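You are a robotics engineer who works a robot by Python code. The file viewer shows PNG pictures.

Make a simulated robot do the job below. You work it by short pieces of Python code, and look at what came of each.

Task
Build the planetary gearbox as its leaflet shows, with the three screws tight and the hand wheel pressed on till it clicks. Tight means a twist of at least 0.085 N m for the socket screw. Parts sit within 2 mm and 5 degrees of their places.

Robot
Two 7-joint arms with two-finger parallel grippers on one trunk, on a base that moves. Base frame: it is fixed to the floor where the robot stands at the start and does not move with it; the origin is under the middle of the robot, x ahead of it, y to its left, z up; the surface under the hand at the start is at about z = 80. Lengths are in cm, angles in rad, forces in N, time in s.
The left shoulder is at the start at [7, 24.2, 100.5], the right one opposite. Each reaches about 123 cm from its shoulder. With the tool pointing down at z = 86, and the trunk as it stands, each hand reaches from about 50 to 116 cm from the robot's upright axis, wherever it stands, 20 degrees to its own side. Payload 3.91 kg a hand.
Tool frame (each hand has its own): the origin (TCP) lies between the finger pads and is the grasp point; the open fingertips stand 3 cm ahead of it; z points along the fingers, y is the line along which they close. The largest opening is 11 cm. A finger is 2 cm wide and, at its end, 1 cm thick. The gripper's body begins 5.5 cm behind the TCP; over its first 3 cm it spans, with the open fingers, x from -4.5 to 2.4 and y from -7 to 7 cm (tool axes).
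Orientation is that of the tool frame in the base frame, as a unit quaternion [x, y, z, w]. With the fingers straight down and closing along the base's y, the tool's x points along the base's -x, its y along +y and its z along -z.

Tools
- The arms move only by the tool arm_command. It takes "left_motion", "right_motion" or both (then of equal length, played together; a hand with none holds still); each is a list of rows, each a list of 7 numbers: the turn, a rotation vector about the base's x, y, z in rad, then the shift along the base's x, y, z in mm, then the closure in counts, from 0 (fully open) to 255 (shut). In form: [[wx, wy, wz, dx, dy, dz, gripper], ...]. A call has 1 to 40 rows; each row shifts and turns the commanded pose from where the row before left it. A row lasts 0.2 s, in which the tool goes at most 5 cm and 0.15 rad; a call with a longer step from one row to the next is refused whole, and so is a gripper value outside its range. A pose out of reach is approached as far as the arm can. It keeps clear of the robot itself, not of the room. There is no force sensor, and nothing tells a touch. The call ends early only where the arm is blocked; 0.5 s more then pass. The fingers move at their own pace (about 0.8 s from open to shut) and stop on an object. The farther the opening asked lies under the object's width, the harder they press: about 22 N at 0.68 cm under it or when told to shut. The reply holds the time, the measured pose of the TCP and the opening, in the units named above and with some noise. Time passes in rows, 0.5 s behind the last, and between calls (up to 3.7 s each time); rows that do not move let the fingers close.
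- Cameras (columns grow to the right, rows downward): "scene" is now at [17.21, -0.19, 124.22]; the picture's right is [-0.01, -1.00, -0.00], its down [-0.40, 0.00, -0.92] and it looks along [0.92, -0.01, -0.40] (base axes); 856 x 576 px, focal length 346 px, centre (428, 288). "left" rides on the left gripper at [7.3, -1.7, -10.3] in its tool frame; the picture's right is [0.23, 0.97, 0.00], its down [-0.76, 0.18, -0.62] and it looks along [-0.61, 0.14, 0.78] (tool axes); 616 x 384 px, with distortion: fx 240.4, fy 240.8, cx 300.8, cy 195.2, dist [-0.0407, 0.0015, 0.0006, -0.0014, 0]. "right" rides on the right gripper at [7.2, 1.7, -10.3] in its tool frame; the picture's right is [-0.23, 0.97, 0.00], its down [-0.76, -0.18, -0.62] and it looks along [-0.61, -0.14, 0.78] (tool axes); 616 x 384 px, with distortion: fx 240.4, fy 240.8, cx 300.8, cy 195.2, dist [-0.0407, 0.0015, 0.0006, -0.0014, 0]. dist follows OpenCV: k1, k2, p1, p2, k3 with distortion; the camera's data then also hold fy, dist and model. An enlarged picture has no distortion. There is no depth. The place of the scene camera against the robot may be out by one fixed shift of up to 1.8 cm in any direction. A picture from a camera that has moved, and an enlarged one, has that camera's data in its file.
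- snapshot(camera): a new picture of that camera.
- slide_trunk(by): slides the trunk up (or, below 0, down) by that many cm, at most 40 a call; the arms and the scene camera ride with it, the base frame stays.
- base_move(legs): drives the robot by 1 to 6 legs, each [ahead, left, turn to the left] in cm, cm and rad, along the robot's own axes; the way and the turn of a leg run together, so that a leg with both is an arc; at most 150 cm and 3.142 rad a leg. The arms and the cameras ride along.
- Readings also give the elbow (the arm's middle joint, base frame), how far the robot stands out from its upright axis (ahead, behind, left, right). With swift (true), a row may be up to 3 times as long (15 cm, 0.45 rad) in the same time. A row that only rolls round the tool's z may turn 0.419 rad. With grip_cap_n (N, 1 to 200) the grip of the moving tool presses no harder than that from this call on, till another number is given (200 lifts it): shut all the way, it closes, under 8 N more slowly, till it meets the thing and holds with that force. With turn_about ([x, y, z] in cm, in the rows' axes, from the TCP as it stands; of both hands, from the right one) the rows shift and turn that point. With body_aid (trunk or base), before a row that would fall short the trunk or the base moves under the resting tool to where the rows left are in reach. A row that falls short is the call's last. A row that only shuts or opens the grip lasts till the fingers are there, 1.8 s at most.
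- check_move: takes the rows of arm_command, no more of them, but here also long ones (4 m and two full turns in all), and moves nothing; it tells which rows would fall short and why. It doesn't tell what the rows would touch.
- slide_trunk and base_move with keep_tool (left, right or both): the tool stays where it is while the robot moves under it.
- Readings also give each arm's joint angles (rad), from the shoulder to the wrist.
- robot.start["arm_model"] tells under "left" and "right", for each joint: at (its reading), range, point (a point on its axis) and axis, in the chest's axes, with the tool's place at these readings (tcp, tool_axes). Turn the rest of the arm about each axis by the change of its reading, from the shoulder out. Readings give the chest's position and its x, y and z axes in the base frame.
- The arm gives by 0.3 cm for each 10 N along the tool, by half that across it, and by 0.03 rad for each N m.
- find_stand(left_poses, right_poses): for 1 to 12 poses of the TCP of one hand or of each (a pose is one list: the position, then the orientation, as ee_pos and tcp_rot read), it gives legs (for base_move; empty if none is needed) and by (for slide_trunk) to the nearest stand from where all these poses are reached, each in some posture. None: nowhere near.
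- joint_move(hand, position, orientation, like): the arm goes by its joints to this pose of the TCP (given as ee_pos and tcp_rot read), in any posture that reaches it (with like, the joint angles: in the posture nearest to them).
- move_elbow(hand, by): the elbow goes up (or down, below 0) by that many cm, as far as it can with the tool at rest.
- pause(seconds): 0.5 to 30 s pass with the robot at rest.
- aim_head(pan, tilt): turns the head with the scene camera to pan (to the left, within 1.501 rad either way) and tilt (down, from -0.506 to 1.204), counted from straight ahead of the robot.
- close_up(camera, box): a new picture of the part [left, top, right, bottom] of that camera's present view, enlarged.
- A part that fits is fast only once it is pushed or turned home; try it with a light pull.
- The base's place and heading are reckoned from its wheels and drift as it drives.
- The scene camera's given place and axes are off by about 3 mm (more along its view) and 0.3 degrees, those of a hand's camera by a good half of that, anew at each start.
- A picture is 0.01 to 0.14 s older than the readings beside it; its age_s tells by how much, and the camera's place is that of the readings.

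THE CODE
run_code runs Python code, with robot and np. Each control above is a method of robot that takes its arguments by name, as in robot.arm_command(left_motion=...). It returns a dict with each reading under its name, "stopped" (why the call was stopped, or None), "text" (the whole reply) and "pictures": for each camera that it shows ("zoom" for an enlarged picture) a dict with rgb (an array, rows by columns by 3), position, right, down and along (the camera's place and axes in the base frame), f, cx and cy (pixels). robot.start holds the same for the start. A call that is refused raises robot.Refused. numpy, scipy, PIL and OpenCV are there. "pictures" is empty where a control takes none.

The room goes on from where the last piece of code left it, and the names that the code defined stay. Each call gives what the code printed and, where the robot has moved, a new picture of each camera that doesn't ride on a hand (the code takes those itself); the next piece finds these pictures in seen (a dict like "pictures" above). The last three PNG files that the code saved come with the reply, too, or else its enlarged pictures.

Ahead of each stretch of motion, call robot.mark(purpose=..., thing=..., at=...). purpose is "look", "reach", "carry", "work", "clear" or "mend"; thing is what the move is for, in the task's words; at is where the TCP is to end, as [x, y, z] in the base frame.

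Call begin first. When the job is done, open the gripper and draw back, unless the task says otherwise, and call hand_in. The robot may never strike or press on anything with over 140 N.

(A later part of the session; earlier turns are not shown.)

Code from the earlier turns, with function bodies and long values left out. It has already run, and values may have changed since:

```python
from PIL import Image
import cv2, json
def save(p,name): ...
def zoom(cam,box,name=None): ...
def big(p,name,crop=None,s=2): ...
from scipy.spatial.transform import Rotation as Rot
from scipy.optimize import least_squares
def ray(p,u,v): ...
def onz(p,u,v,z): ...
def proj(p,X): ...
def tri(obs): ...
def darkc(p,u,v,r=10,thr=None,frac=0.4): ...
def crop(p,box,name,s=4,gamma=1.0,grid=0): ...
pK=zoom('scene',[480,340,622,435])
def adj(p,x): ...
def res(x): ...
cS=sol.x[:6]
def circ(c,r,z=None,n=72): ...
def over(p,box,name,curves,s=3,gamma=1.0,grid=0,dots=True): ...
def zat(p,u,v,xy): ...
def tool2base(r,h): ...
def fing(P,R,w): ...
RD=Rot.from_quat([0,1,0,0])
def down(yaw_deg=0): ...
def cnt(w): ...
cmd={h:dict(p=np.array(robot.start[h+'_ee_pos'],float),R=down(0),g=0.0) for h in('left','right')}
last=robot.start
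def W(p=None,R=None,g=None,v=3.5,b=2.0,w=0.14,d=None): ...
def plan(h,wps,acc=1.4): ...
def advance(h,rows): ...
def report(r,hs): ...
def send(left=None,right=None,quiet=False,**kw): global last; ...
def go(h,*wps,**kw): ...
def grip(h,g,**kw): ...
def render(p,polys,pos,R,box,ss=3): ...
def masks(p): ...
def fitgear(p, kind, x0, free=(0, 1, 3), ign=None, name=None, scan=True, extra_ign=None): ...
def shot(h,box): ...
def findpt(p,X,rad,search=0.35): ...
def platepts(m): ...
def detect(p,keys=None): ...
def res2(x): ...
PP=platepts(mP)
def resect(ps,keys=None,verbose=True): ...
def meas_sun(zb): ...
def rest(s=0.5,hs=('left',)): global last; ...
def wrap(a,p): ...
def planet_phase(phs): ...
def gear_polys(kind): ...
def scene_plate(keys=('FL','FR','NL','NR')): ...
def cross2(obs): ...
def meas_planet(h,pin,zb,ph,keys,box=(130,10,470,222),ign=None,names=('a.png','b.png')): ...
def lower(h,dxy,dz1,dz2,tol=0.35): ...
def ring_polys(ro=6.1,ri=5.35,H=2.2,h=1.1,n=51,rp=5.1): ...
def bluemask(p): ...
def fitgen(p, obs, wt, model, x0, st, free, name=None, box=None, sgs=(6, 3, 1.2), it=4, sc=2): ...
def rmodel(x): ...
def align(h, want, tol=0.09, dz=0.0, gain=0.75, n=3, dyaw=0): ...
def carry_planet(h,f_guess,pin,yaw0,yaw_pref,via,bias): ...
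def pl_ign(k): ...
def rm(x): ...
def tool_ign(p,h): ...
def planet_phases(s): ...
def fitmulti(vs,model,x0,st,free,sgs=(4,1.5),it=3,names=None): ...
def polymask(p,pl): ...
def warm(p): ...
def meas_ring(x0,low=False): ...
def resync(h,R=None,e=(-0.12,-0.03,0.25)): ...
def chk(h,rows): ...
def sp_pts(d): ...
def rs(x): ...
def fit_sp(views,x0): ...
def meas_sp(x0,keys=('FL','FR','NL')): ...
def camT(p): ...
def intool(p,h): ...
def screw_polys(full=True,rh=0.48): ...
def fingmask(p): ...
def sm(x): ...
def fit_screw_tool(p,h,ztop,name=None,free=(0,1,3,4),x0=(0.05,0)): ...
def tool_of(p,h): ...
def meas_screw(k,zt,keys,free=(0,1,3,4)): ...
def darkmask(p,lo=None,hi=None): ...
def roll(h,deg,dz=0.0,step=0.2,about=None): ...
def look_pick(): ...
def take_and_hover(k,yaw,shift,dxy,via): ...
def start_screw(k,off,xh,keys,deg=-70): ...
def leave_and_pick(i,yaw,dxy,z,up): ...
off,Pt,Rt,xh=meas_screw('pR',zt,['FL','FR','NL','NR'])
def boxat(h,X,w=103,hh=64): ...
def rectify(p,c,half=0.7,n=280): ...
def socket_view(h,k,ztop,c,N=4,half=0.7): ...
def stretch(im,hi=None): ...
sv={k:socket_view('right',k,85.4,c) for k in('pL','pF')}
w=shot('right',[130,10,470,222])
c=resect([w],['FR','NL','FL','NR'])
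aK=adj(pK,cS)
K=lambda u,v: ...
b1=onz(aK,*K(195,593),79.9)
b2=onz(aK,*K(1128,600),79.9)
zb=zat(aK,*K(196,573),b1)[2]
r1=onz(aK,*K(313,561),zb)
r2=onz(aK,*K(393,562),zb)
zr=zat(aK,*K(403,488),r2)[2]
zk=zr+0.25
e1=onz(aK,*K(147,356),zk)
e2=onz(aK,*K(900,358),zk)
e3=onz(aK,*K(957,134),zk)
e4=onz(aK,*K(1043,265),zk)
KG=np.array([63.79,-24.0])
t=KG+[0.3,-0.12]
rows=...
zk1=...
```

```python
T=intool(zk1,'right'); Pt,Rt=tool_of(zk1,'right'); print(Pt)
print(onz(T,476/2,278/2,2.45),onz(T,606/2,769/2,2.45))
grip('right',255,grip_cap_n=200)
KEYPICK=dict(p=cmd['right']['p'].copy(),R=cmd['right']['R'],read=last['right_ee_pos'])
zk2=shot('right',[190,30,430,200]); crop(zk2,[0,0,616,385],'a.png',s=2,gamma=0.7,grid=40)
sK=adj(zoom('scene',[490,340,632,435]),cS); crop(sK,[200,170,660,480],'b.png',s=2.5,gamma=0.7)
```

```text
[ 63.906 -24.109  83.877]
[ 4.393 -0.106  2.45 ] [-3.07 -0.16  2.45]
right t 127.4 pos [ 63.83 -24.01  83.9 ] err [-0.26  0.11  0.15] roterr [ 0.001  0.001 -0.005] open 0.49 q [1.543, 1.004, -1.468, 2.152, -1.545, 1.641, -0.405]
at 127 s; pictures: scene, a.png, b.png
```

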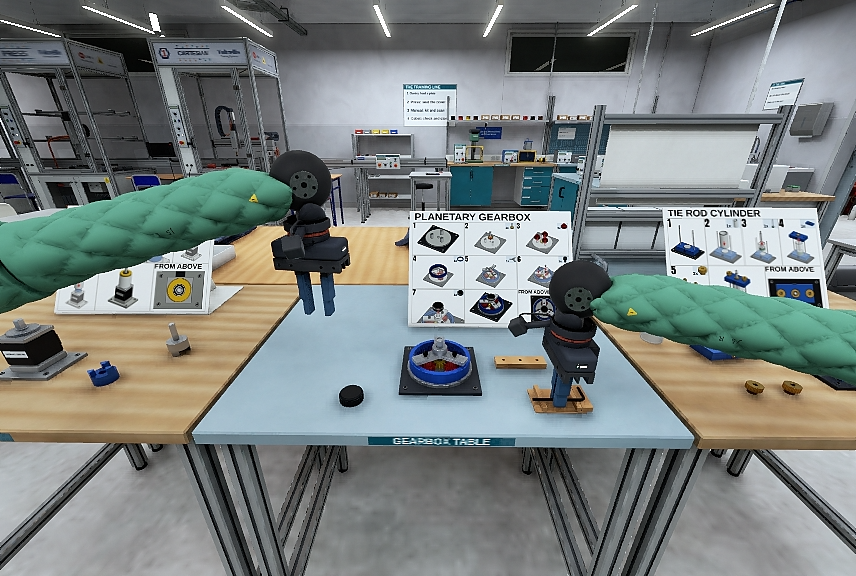

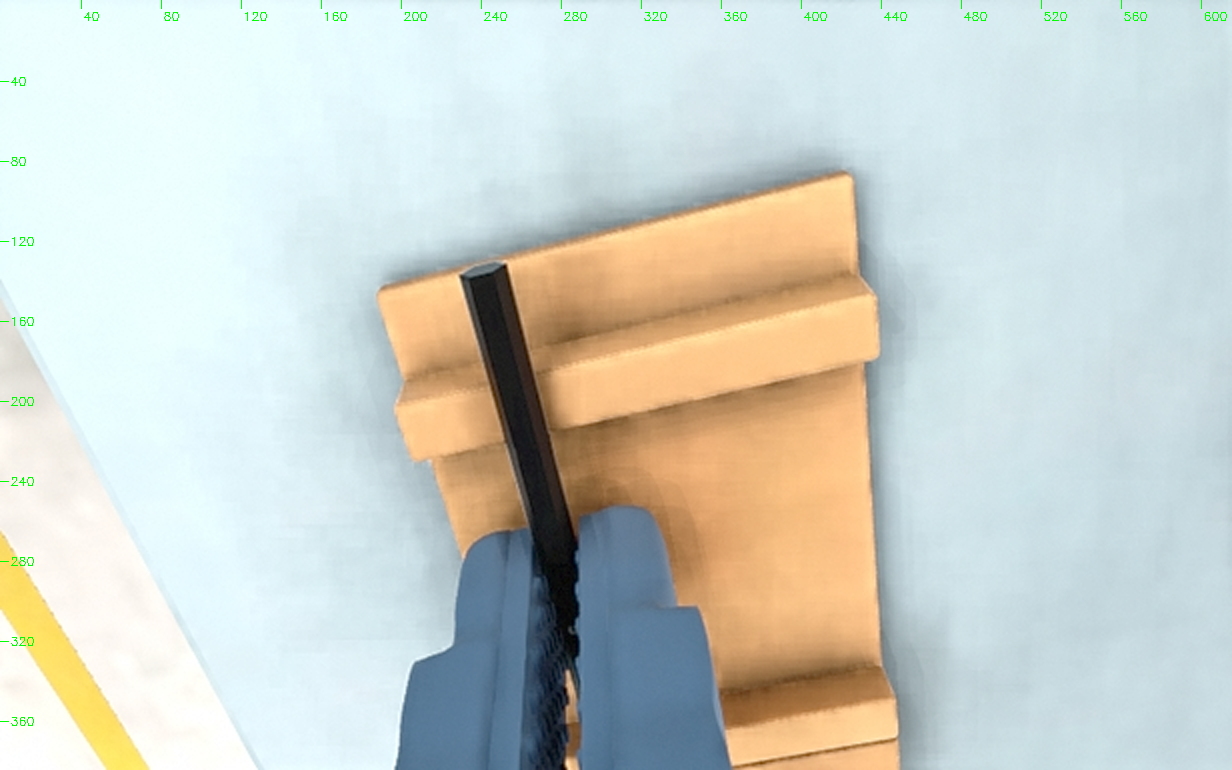

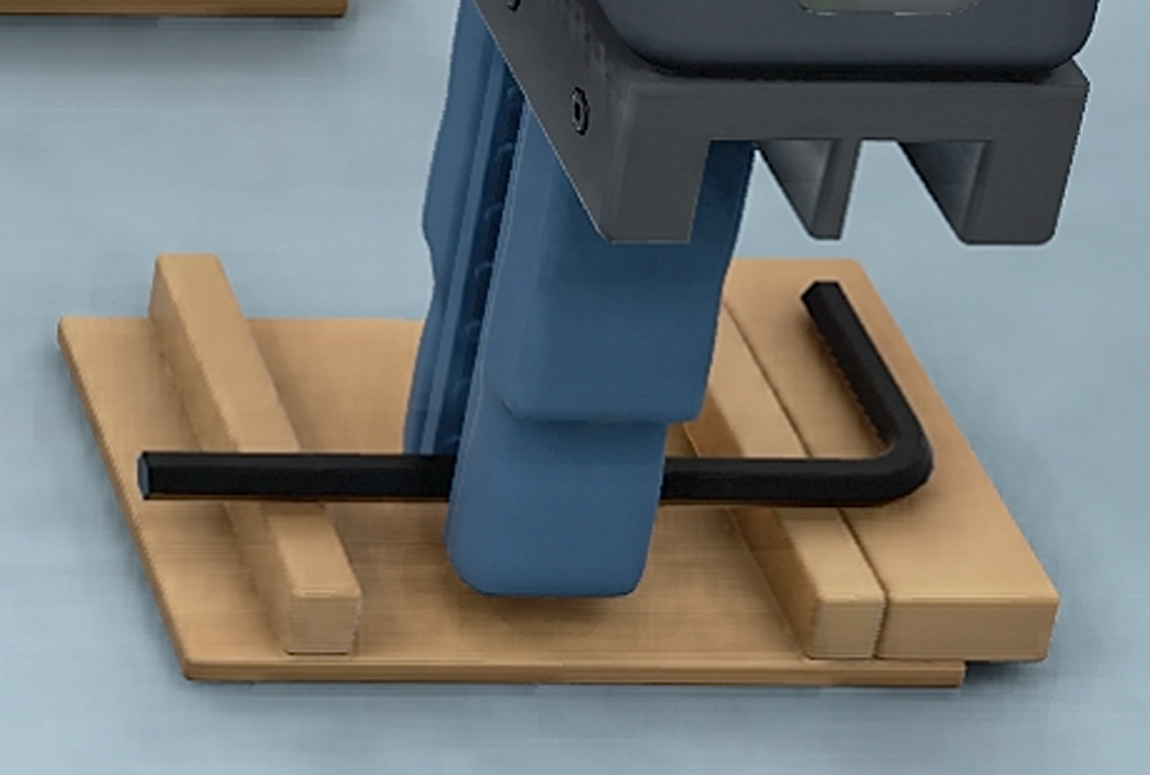

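```python
AM=robot.start['arm_model']
def fk(h,q):
    m=AM[h]; R=Rot.identity(); t=np.zeros(3); pts=[]
    for i in range(7):
        pts.append(R.apply(m['point'][i])+t)
        Ri=Rot.from_rotvec(np.array(m['axis'][i])/np.linalg.norm(m['axis'][i])*(q[i]-m['at'][i])); p=np.array(m['point'][i])
        t=R.apply(p-Ri.apply(p))+t; R=R*Ri
    Rt=R*Rot.from_matrix(np.array(m['tool_axes']).T); P=R.apply(m['tcp'])+t
    Rc=Rot.from_euler('y',0.02); o=np.array([2.05,-0.1,100.3])
    return Rc.apply(P)+o,Rc*Rt,Rc.apply(np.array(pts))+o
for h in('left','right'):
    P,R,pts=fk(h,last[h+'_joint angles']); print(P,last[h+'_ee_pos'],(R*tool2base(last,h)[1].inv()).as_rotvec(),pts[3],last[h+'_elbow'])
def ik_path(h,rows,ez=100.0):
    q=np.array(last[h+'_joint angles']); p=cmd[h]['p'].copy(); R=cmd[h]['R']; out=[]
    for r in rows:
        R=Rot.from_rotvec(r[:3])*R; p=p+np.array(r[3:6])/10
        def f(x):
            P,Rr,pts=fk(h,x); return np.r_[P-p,(Rr*R.inv()).as_rotvec()*20,(pts[3][2]-ez)*0.05,(x-q)*0.02]
        q=least_squares(f,q).x; out.append(q)
    return np.array(out)
def horiz(az,pitch=90): return Rot.from_euler('z',az,degrees=True)*Rot.from_euler('y',-pitch,degrees=True)*RD
for az,pos in[(0,[74,-16,95]),(15,[74,-16,95]),(-20,[74,-14,95]),(100,[70,-12,95]),(120,[68,-12,95])]:
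    rows=plan('right',[W(d=[0,0,5],b=2),W([pos[0]-4,pos[1]-4,93],R=horiz(az*0.5-35,35),b=3),W(pos,R=horiz(az))])
    Q=ik_path('right',rows); print(az,len(rows),Q[-1],'min|q6|',np.abs(Q[:,5]).min(),chk('right',rows))
```

```text
[69.566 17.789 99.144] [69.42, 17.89, 99.06] [-0.003  0.001 -0.002] [ 47.331  61.082 106.081] [46.27, 61.19, 106.71]
[ 63.92  -24.024  84.128] [63.83, -24.01, 83.9] [-0.     0.002 -0.001] [ 40.149 -67.926  99.55 ] [39.29, -67.96, 99.47]
right hand would fall short: row 19, 20 (row 19: joint 3, 5 at its end (1 is at the shoulder); short by 0.2 cm and 0.07 rad; another posture of the arm reaches the last pose; with body_aid the robot looks for a place from which the rows are in reach)
0 20 [ 1.583  0.907 -1.7    2.33  -3.241  1.427 -1.476] min|q6| 1.4272650609617576 False
right hand would fall short: row 19, 20, 21 (row 19: joint 5 at its end (1 is at the shoulder); short by 0.5 cm and 0.105 rad; another posture of the arm reaches the last pose; with body_aid the robot looks for a place from which the rows are in reach)
15 21 [ 1.584  1.011 -1.701  2.329 -3.28   1.063 -1.463] min|q6| 1.0628557118034057 False
-20 18 [ 1.582  0.717 -1.693  2.259 -3.186  1.893 -1.471] min|q6| 1.6458925617496798 True
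right hand would fall short: row 24, 25, 26, 27, 28, 29, 30 (row 24: joint 7 at its end (1 is at the shoulder); short by 0.2 cm and 0.052 rad; another posture of the arm reaches the last pose; with body_aid the robot looks for a place from which the rows are in reach)
100 30 [ 1.581  1.004 -1.675  1.92   0.055  0.832 -4.845] min|q6| 0.4165752623844449 False
right hand would fall short: row 24, 25, 26, 27, 28, 29, 30, 31, 32 (row 24: joint 7 at its end (1 is at the shoulder); short by 0.3 cm and 0.105 rad; another posture of the arm reaches the last pose; with body_aid the robot looks for a place from which the rows are in reach)
120 32 [ 1.58   0.92  -1.672  1.819  0.014  1.196 -4.818] min|q6| 0.6106791475716895 False
at 127 s; pictures: scene
```

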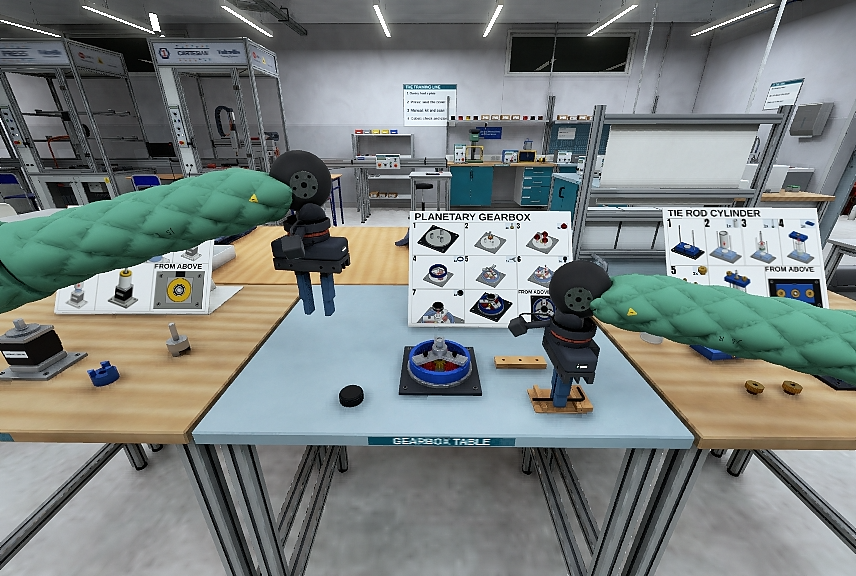

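```python
def left_pose(Pr,Rr,flip,over_=2.1,kz=2.5):
    # key in right tool: axis along x at z=kz, short-leg axis at x=-4.98
    zl=Rr.apply([1,0,0]); xl=Rr.apply([0,1,0])*(-1 if flip else 1); yl=np.cross(zl,xl)
    Rl=Rot.from_matrix(np.array([xl,yl,zl]).T); Pl=Pr+Rr.apply([-4.98+over_-3.07,0,kz]); return Pl,Rl
for az,pit,pos in[(20,60,[72,-14,95]),(35,60,[70,-14,95]),(35,65,[70,-14,95]),(45,60,[68,-14,95]),(45,55,[68,-14,94]),(30,55,[68,-14,94])]:
    Rr=horiz(az,pit); rows=plan('right',[W(d=[0,0,5],b=2),W(pos,R=Rr)])
    Q=ik_path('right',rows); print(az,pit,len(rows),Q[-1],chk('right',rows))
    for flip in(0,1):
        Pl,Rl=left_pose(np.array(pos,float),Rr,flip); rows=plan('left',[W(Pl-Rl.apply([0,0,5]),R=Rl),W(Pl)]); Q=ik_path('left',rows,104); print('   left',flip,Pl,len(rows),Q[-1],chk('left',rows))
```

```text
20 60 19 [ 1.555  0.978 -1.446  2.31  -2.44   1.121 -1.97 ] True
left hand would fall short: row 11 (row 11: joint 6, 7 at its end (1 is at the shoulder); short by 2.3 cm and 0.07 rad; another posture of the arm reaches the last pose; with body_aid the robot looks for a place from which the rows are in reach)
   left 0 [ 76.83  -12.242  98.903] 13 [ 1.635  0.233 -1.361  1.35  -1.029  1.819 -3.111] False
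   left 1 [ 76.83  -12.242  98.903] 19 [ 1.635  0.233 -1.361  1.35  -1.029  1.819  0.031] True
35 60 20 [ 1.552  1.058 -1.441  2.315 -2.263  0.869 -2.236] True
   left 0 [ 74.21  -11.052  98.903] 12 [ 1.637  0.325 -1.366  1.501 -1.021  1.657 -2.834] True
   left 1 [ 74.21  -11.052  98.903] 21 [ 1.637  0.325 -1.366  1.501 -1.021  1.657  0.307] True
35 65 20 [ 1.556  1.076 -1.48   2.331 -2.397  0.798 -2.146] True
   left 0 [ 73.916 -11.258  99.336] 12 [ 1.635  0.313 -1.339  1.523 -1.106  1.691 -2.801] True
   left 1 [ 73.916 -11.258  99.336] 21 [ 1.635  0.313 -1.339  1.523 -1.106  1.691  0.34 ] True
45 60 21 [ 1.549  1.105 -1.438  2.319 -2.077  0.735 -2.475] True
   left 0 [ 71.635 -10.365  98.903] 12 [ 1.638  0.387 -1.365  1.62  -1.041  1.547 -2.633] True
   left 1 [ 71.635 -10.365  98.903] 22 [ 1.638  0.387 -1.365  1.62  -1.041  1.547  0.509] True
45 55 21 [ 1.549  1.085 -1.43   2.304 -2.     0.815 -2.526] True
   left 0 [ 71.861 -10.139  97.44 ] 11 [ 1.642  0.408 -1.416  1.612 -0.955  1.48  -2.688] True
   left 1 [ 71.861 -10.139  97.44 ] 22 [ 1.642  0.408 -1.416  1.612 -0.955  1.48   0.454] True
30 55 20 [ 1.551  1.038 -1.428  2.356 -2.252  1.028 -2.159] True
   left 0 [ 72.729 -11.27   97.44 ] 12 [ 1.64   0.33  -1.416  1.506 -0.919  1.639 -2.927] True
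   left 1 [ 72.729 -11.27   97.44 ] 20 [ 1.64   0.33  -1.416  1.506 -0.919  1.639  0.214] True
at 127 s; pictures: scene
```

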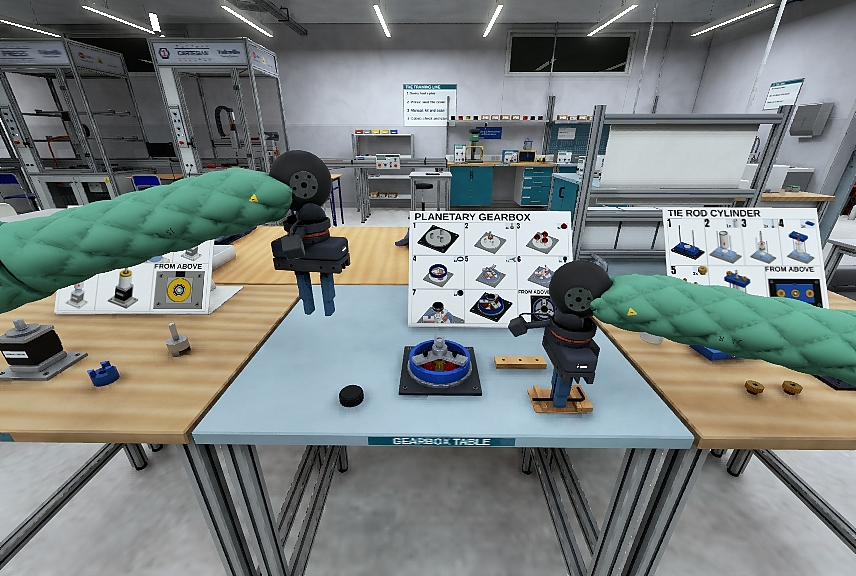

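```python
RHO=horiz(45,55); PHO=np.array([68,-14,94.0])
rowsR=plan('right',[W(d=[0,0,5],b=2,v=2),W(PHO,R=RHO)])
Pl,Rl=left_pose(PHO+[-0.25,0.13,0.05],RHO,1); eL=np.array([-0.42,-0.05,0.02])
pre=Pl-eL-Rl.apply([0,0,4.0])
rowsL=plan('left',[W([73,2,103],R=down(75),b=4,w=0.145),W(pre,R=Rl,w=0.145)])
print(len(rowsR),len(rowsL),ik_path('left',rowsL,104)[-1])
n=max(len(rowsR),len(rowsL)+3); rowsL=[[0,0,0,0,0,0,cmd['left']['g']]]*(n-len(rowsL))+rowsL; rowsR+= [[0,0,0,0,0,0,255]]*(n-len(rowsR))
t=robot.check_move(left_motion=[list(map(float,x)) for x in rowsL],right_motion=[list(map(float,x)) for x in rowsR])['text']; print(t)
if 'every row is in reach' in t:
    robot.mark(purpose='carry',thing='hex key',at=list(PHO))
    send(left=rowsL,right=rowsR)
    hl=shot('left',[190,50,420,195]); crop(hl,[0,0,616,385],'a.png',s=2,gamma=0.7,grid=40)
    hs_=adj(zoom('scene',boxat('scene',Pl+[0,-1,-3],142,95)),cS); crop(hs_,[0,0,856,576],'b.png',s=1.6,gamma=0.7,grid=40)
    hr=shot('right',[190,30,430,200]); crop(hr,[0,0,616,385],'c.png',s=2,gamma=0.7,grid=40)
```

```text
21 20 [ 1.637  0.409 -1.349  1.564 -0.958  1.563  0.45 ]
every row is in reach
left t 133.2 pos [ 73.15  -8.46 100.83] err [-0.504 -0.124  0.083] roterr [-0.002  0.001  0.002] open 2.63 q [1.731, 0.429, -1.478, 1.578, -0.866, 1.482, 0.398]
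right t 133.2 pos [ 67.75 -13.97  94.4 ] err [-0.25  0.03  0.4 ] roterr [ 0.004 -0.003 -0.004] open 0.49 q [1.621, 1.084, -1.503, 2.309, -2.005, 0.792, -2.494]
at 133 s; pictures: scene, a.png, b.png, c.png
```

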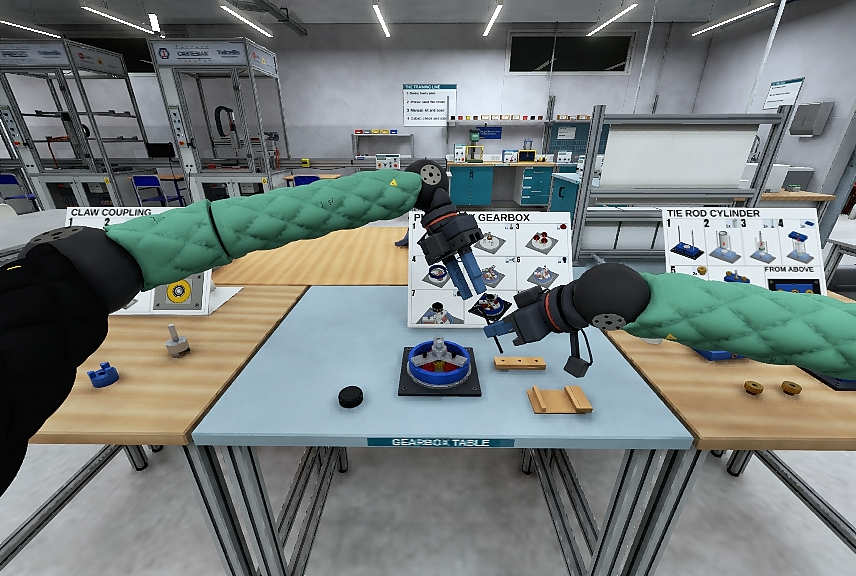

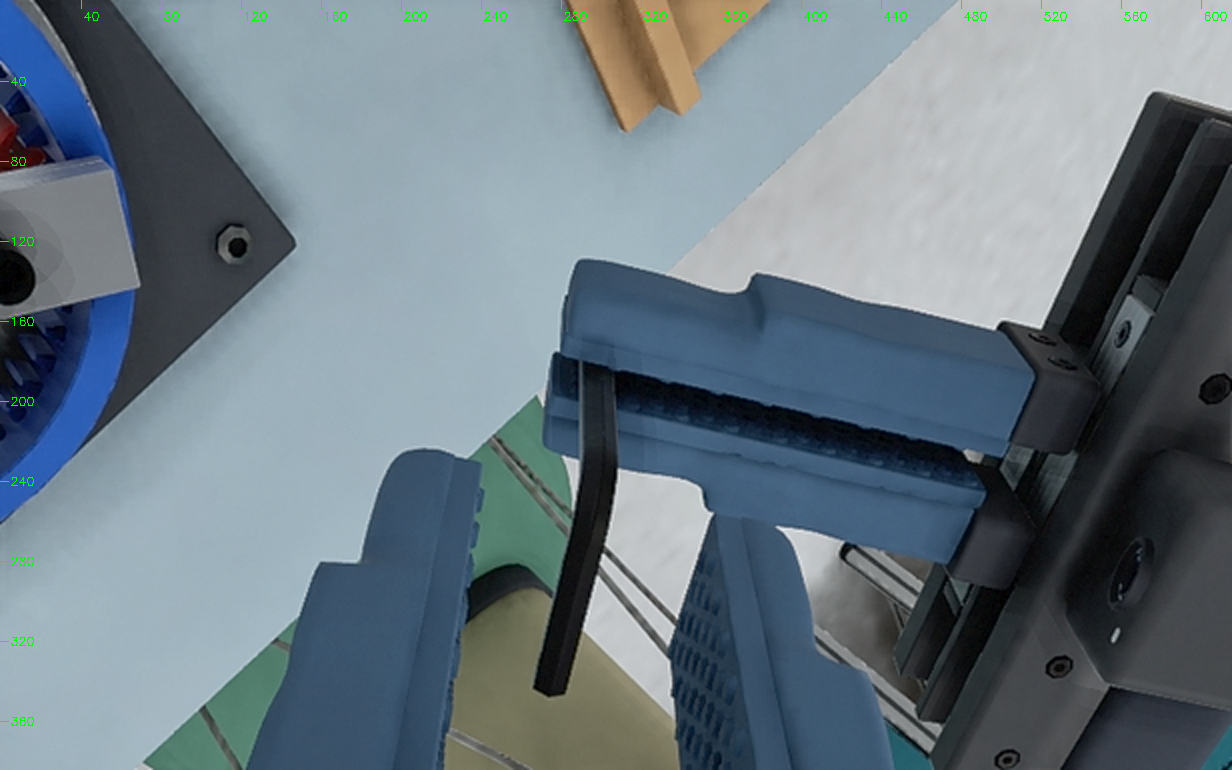

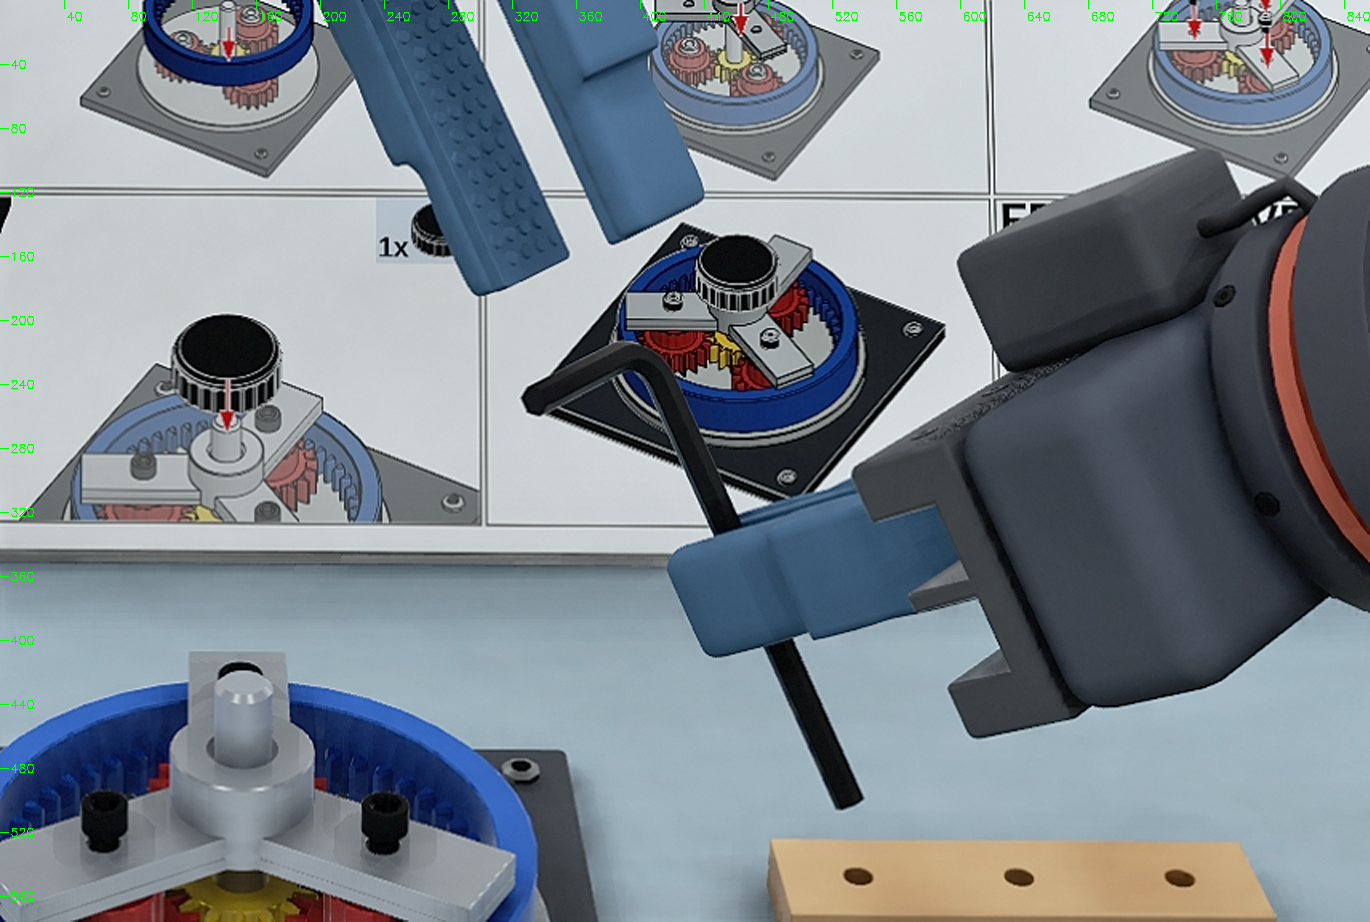

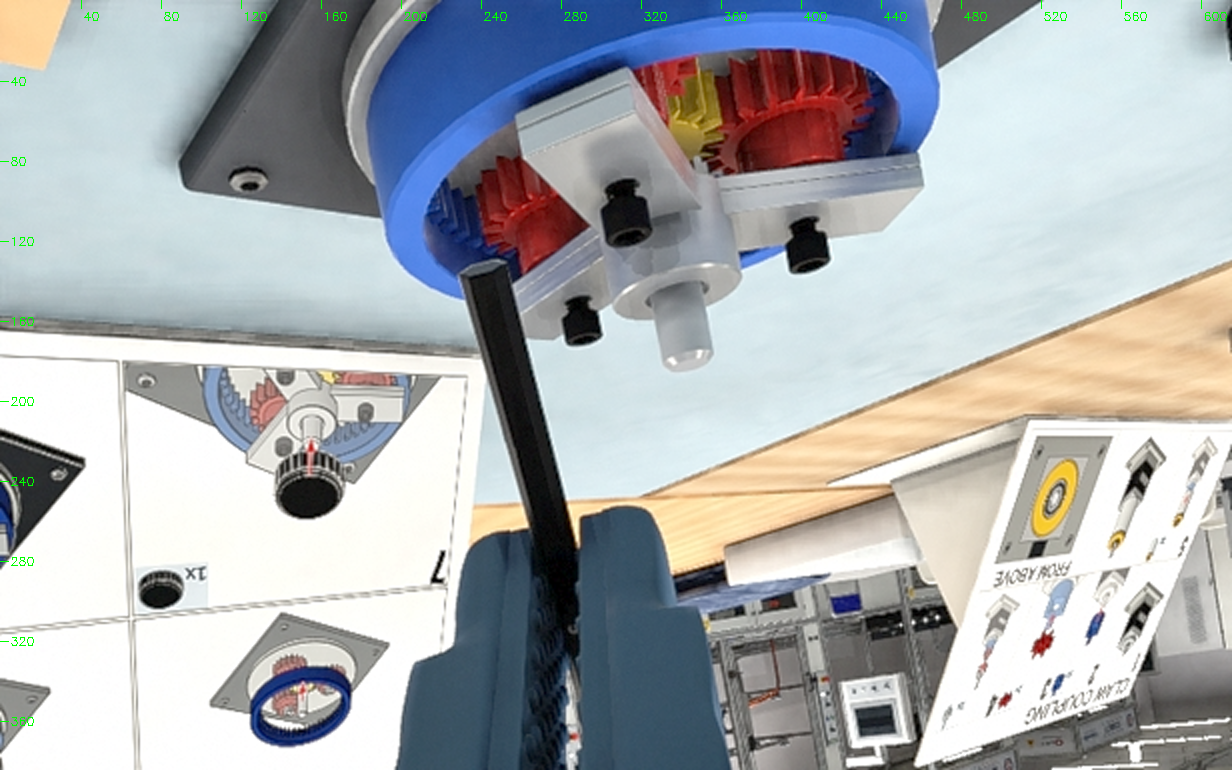

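```python
def key_polys(L=9.37,S=3.25,rb=0.75,af=0.5):
    # long leg along +z from the short leg's axis, short leg along -x, flats face +-y
    rc=af/np.sqrt(3); ang=np.radians(np.arange(6)*60); hx=np.stack([rc*np.cos(ang),rc*np.sin(ang)],1)
    def sec(c,n): return np.array([np.array(c)+a*np.array(n)+np.array([0,b,0]) for a,b in hx])
    ss=[sec([0,0,L],[1,0,0])]
    for t in np.radians(np.linspace(0,90,6)): ss.append(sec([-rb+rb*np.cos(t),0,rb-rb*np.sin(t)],[np.cos(t),0,-np.sin(t)]))
    ss.append(sec([-S,0,0],[0,0,-1])); return [np.vstack(ss[i:i+2]) for i in range(len(ss)-1)]
KP=key_polys()
Pl_,Rl_=tool_of(hl,'left'); Pr_,Rr_=tool_of(hr,'right'); print(Pl_,Pr_)
kp0=Rl_.inv().apply(Pr_+Rr_.apply([-4.93,0,2.5])-Pl_); kr0=Rl_.inv()*Rr_*Rot.from_matrix(np.array([[0,-1,0],[0,0,-1],[1,0,0]]).T)
print('from readings',kp0,np.degrees(kr0.as_rotvec()))
Tl=intool(hl,'left'); w2=last['left_opening']/2+0.06
fin=np.array([[0.97,-w2,3.07],[-0.97,-w2,3.07],[-0.97,w2,3.07]]); finuv=np.array([(568,256),(497,291),(611,243)])/1.6-.19
print(proj(hs_,Pl_+Rl_.apply(fin)),finuv)
def linres(p,A,B,uvs):
    a,b=proj(p,[A,B]); n=np.array([-(b-a)[1],(b-a)[0]]); n/=np.linalg.norm(n); return list((np.array(uvs)-a)@n)
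def rs(x):
    Rk=Rot.from_rotvec(x[3:6]); kk=lambda v:x[:3]+Rk.apply(v); Wd=lambda v:Pl_+x[6:9]+Rl_.apply(v); r=[]
    r+=list((proj(hs_,Wd(fin))-finuv).ravel()/1.5)
    r+=list(proj(hs_,Wd(kk([0,0,9.37])))[0]-(np.array([849,801])/1.6-.19))+list((proj(hs_,Wd(kk([-3.25,0,0])))[0]-(np.array([533,403])/1.6-.19))/1.5)
    r+=linres(hs_,Wd(kk([0,0,0])),Wd(kk([0,0,9])),np.array([(723,520),(780,648),(694,453)])/1.6-.19)
    r+=list((proj(Tl,kk([-3.25,0,0]))[0]-(np.array([551,683])/2-.25))/2)
    r+=linres(Tl,kk([0,0,0]),kk([0,0,9]),np.array([(597,380),(598,450)])/2-.25)+linres(Tl,kk([0,0,0]),kk([-3,0,0]),np.array([(587,540),(558,655)])/2-.25)
    r+=list(x[6:9]/0.2)+list((x[3:6]-kr0.as_rotvec())/0.01)+list((x[:3]-kp0)/0.2)
    return np.array(r)
so=least_squares(rs,np.r_[kp0,kr0.as_rotvec(),0,0,0]); print(so.x[:3],np.degrees(so.x[3:6]),so.x[6:],so.fun)
xk=so.x; Rk=Rot.from_rotvec(xk[3:6]); print('tip',xk[:3]+Rk.apply([0,0,9.37]))
over(Tl,[220,150,400,385],'a.png',[xk[:3]+Rk.apply(q) for q in KP],s=4,gamma=0.6)
over(hs_,[260,80,580,530],'b.png',[Pl_+xk[6:9]+Rl_.apply(xk[:3]+Rk.apply(q)) for q in KP]+[Pl_+xk[6:9]+Rl_.apply(fin)],s=2.5,gamma=0.6)
```

```text
[ 73.077  -8.293 100.758] [ 67.897 -13.835  94.469]
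from readings [0.267 0.106 4.566] [ 0.169 -0.19   0.025]
[[353.062 159.17 ]
 [313.118 178.716]
 [376.466 152.796]] [[354.81  159.81 ]
 [310.435 181.685]
 [381.685 151.685]]
[0.14  0.231 4.964] [ 0.809  0.498 -0.049] [ 0.046 -0.048 -0.058] [-0.305  0.292  2.694 -1.26  -2.588  1.503  0.735  0.736 -0.07  -2.015 -0.108  0.333 -0.816 -0.259  0.115  0.372 -0.437 -0.041 -0.342  0.231 -0.242
 -0.29   1.118  1.201 -0.13  -0.638  0.621  1.988]
tip [ 0.221  0.098 14.332]
at 133 s; pictures: a.png, b.png
```

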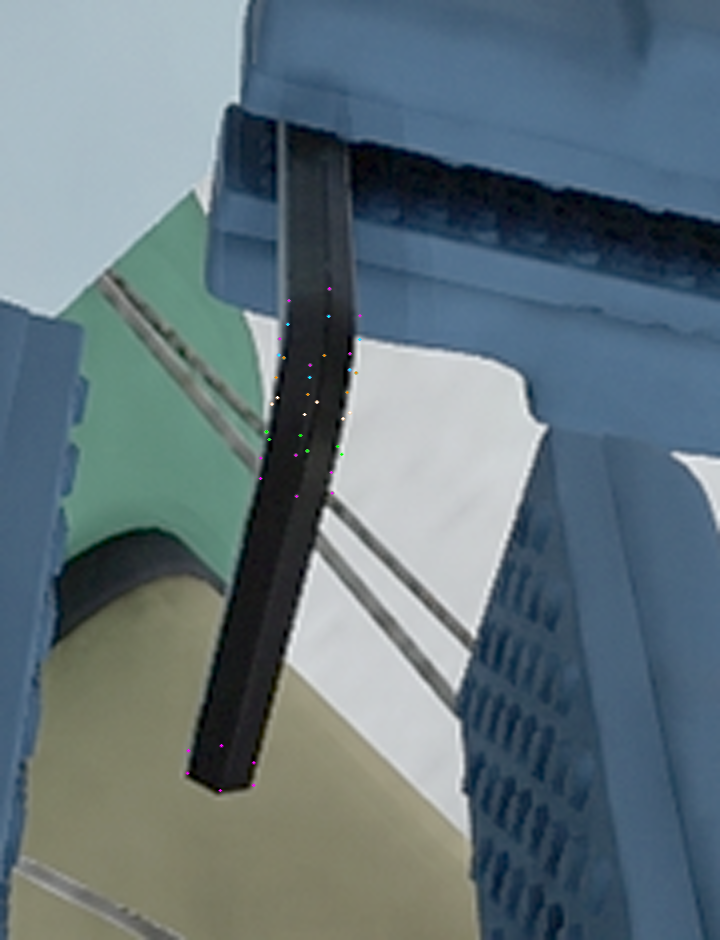

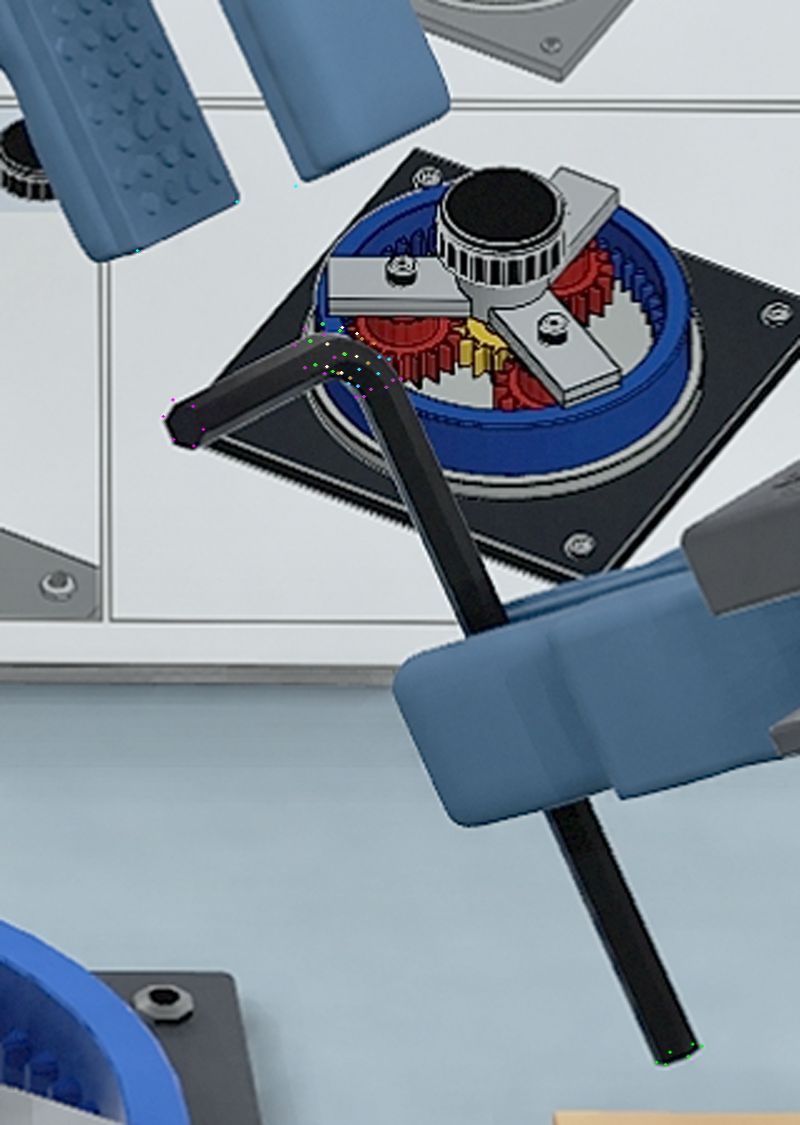

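```python
robot.mark(purpose='reach',thing='hex key',at=list(Pl_+Rl_.apply([0.2,0.15,3.9])))
go('left',W(d=Rl.apply([0.21,0.15,3.95]),v=1.2,g=cnt(1.7)))
hl=shot('left',[225,95,385,195]); Tl=intool(hl,'left')
over(Tl,[0,0,616,385],'a.png',[np.array([0,0,0.85])+q for q in KP],s=2,gamma=0.6,grid=40)
hs_=adj(zoom('scene',boxat('scene',Pl+[0,-1,-3],142,95)),cS); crop(hs_,[260,80,580,530],'b.png',s=2.5,gamma=0.6,grid=20)
hr=shot('right',[190,30,430,200]); crop(hr,[0,0,616,385],'c.png',s=2,gamma=0.7,grid=40)
Pl_,Rl_=tool_of(hl,'left'); Pr_,Rr_=tool_of(hr,'right'); print(Rl_.inv().apply(Pr_+Rr_.apply([-4.93,0,2.5])-Pl_))
```

```text
left t 134.8 pos [ 71.57 -10.29  97.74] err [-0.543 -0.116  0.143] roterr [ 0.003  0.005 -0.002] open 1.68 q [1.703, 0.414, -1.496, 1.614, -0.894, 1.435, 0.422]
[-0.049  0.072  0.568]
at 135 s; pictures: scene, a.png, b.png, c.png
```

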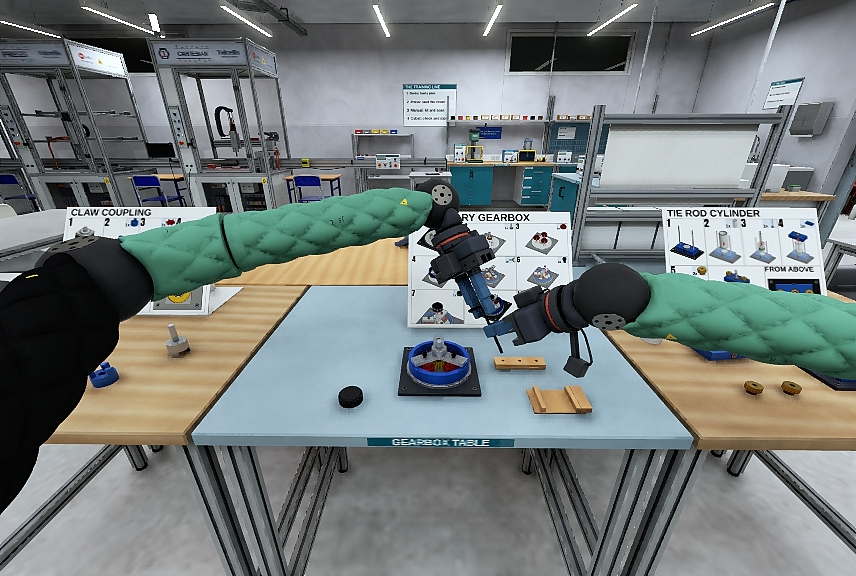

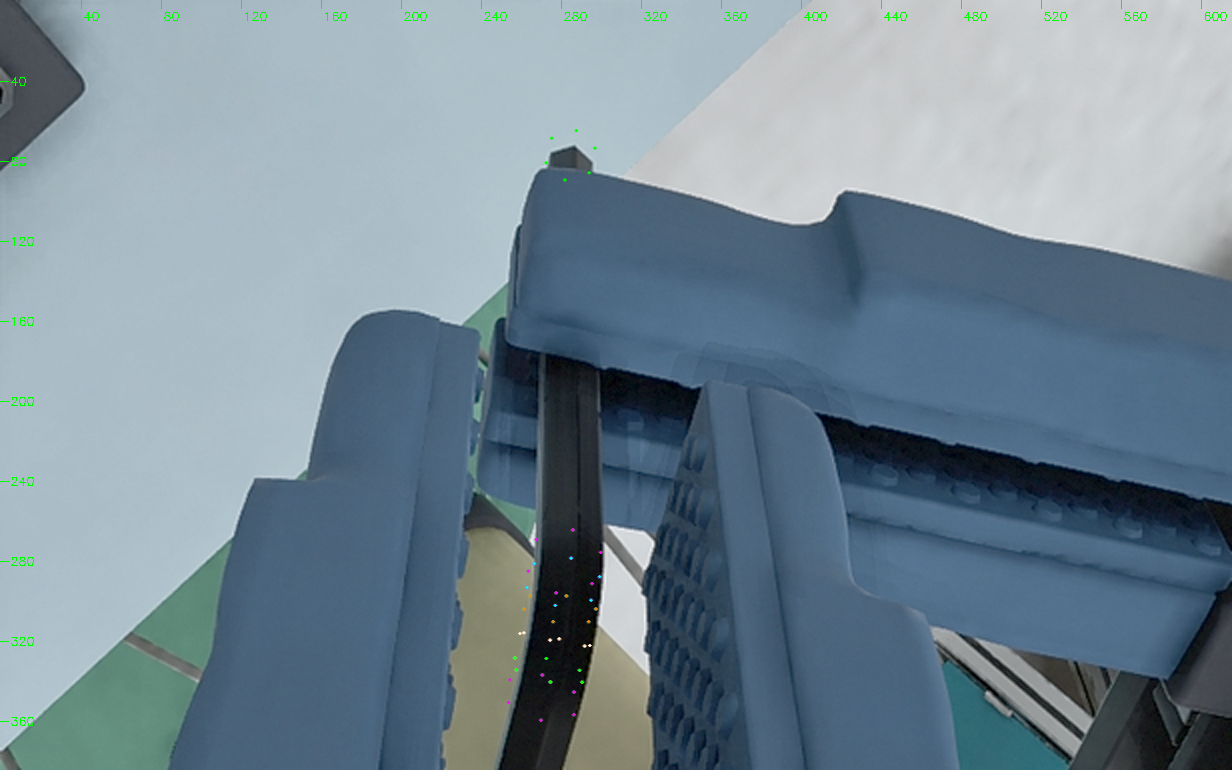

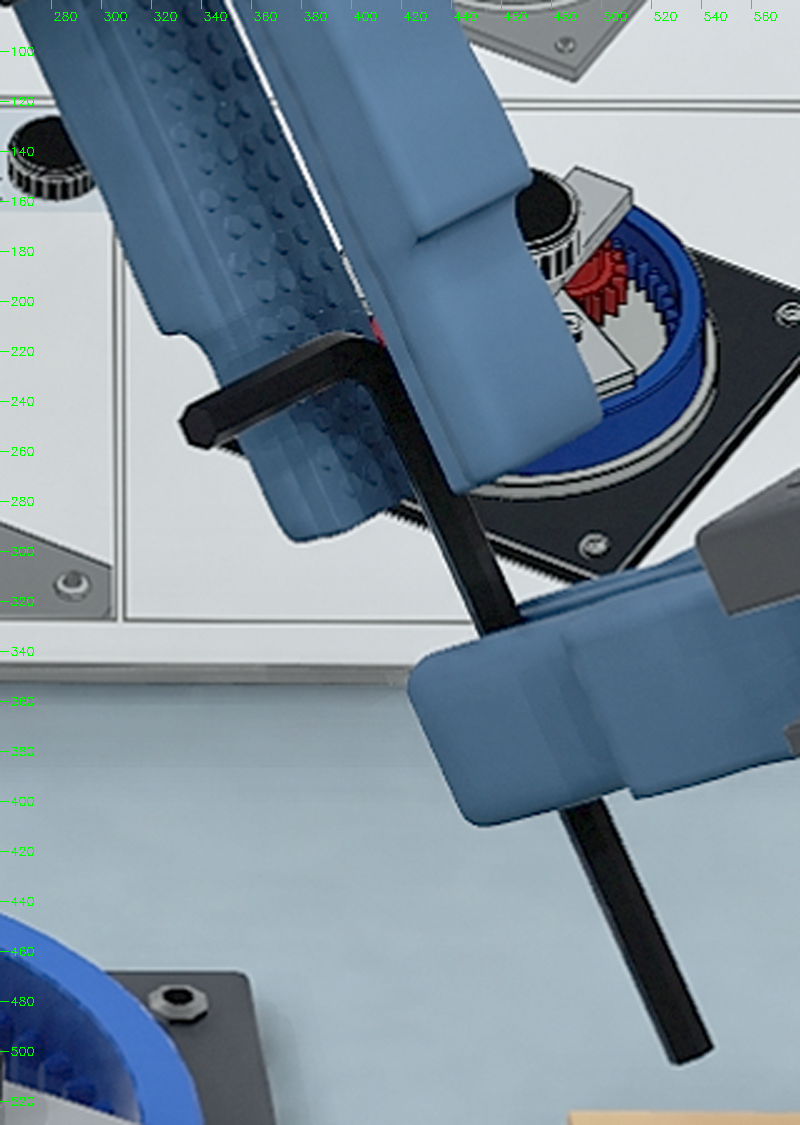

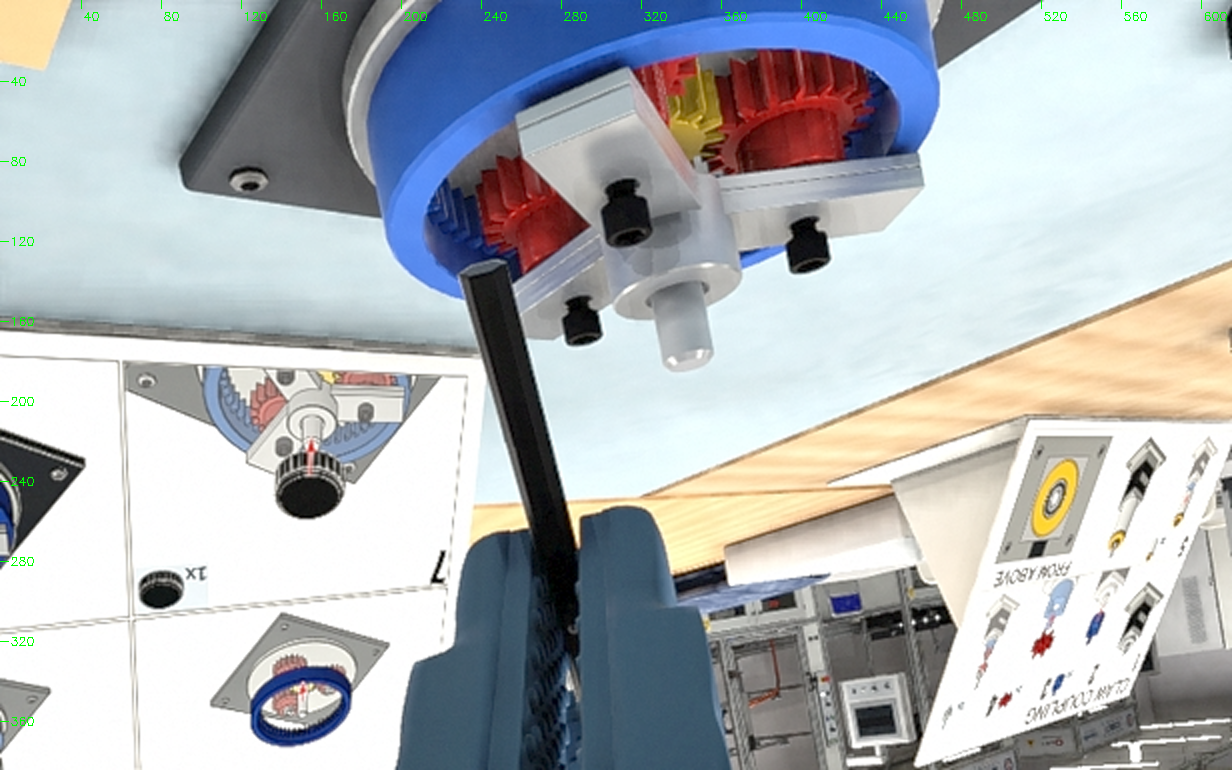

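```python
grip('left',255,grip_cap_n=200)
HAND=dict(L=dict(cmd['left']),R=dict(cmd['right']),readL=tool2base(last,'left'),readR=tool2base(last,'right'))
if 0.3<last['left_opening']<0.6:
    grip('right',cnt(2.0))
hl=shot('left',[225,95,385,195]); Tl=intool(hl,'left')
over(Tl,[0,0,616,385],'a.png',[np.array([0,0,0.85])+q for q in KP],s=2,gamma=0.6,grid=40)
hs_=adj(zoom('scene',boxat('scene',Pl+[0,-1,-3],142,95)),cS); crop(hs_,[260,80,580,530],'b.png',s=2.5,gamma=0.6,grid=20)
hr=shot('right',[190,30,430,200]); crop(hr,[0,0,616,385],'c.png',s=2,gamma=0.7,grid=40); HAND['hr']=hr
```

```text
left t 135.4 pos [ 71.59 -10.29  97.71] err [-0.523 -0.116  0.113] roterr [0.002 0.006 0.   ] open 0.46 q [1.702, 0.414, -1.496, 1.613, -0.892, 1.436, 0.422]
right t 136.0 pos [ 67.78 -13.97  94.42] err [-0.22  0.03  0.42] roterr [ 0.003 -0.001 -0.005] open 1.96 q [1.621, 1.084, -1.503, 2.309, -2.004, 0.792, -2.494]
at 136 s; pictures: scene, a.png, b.png, c.png
```

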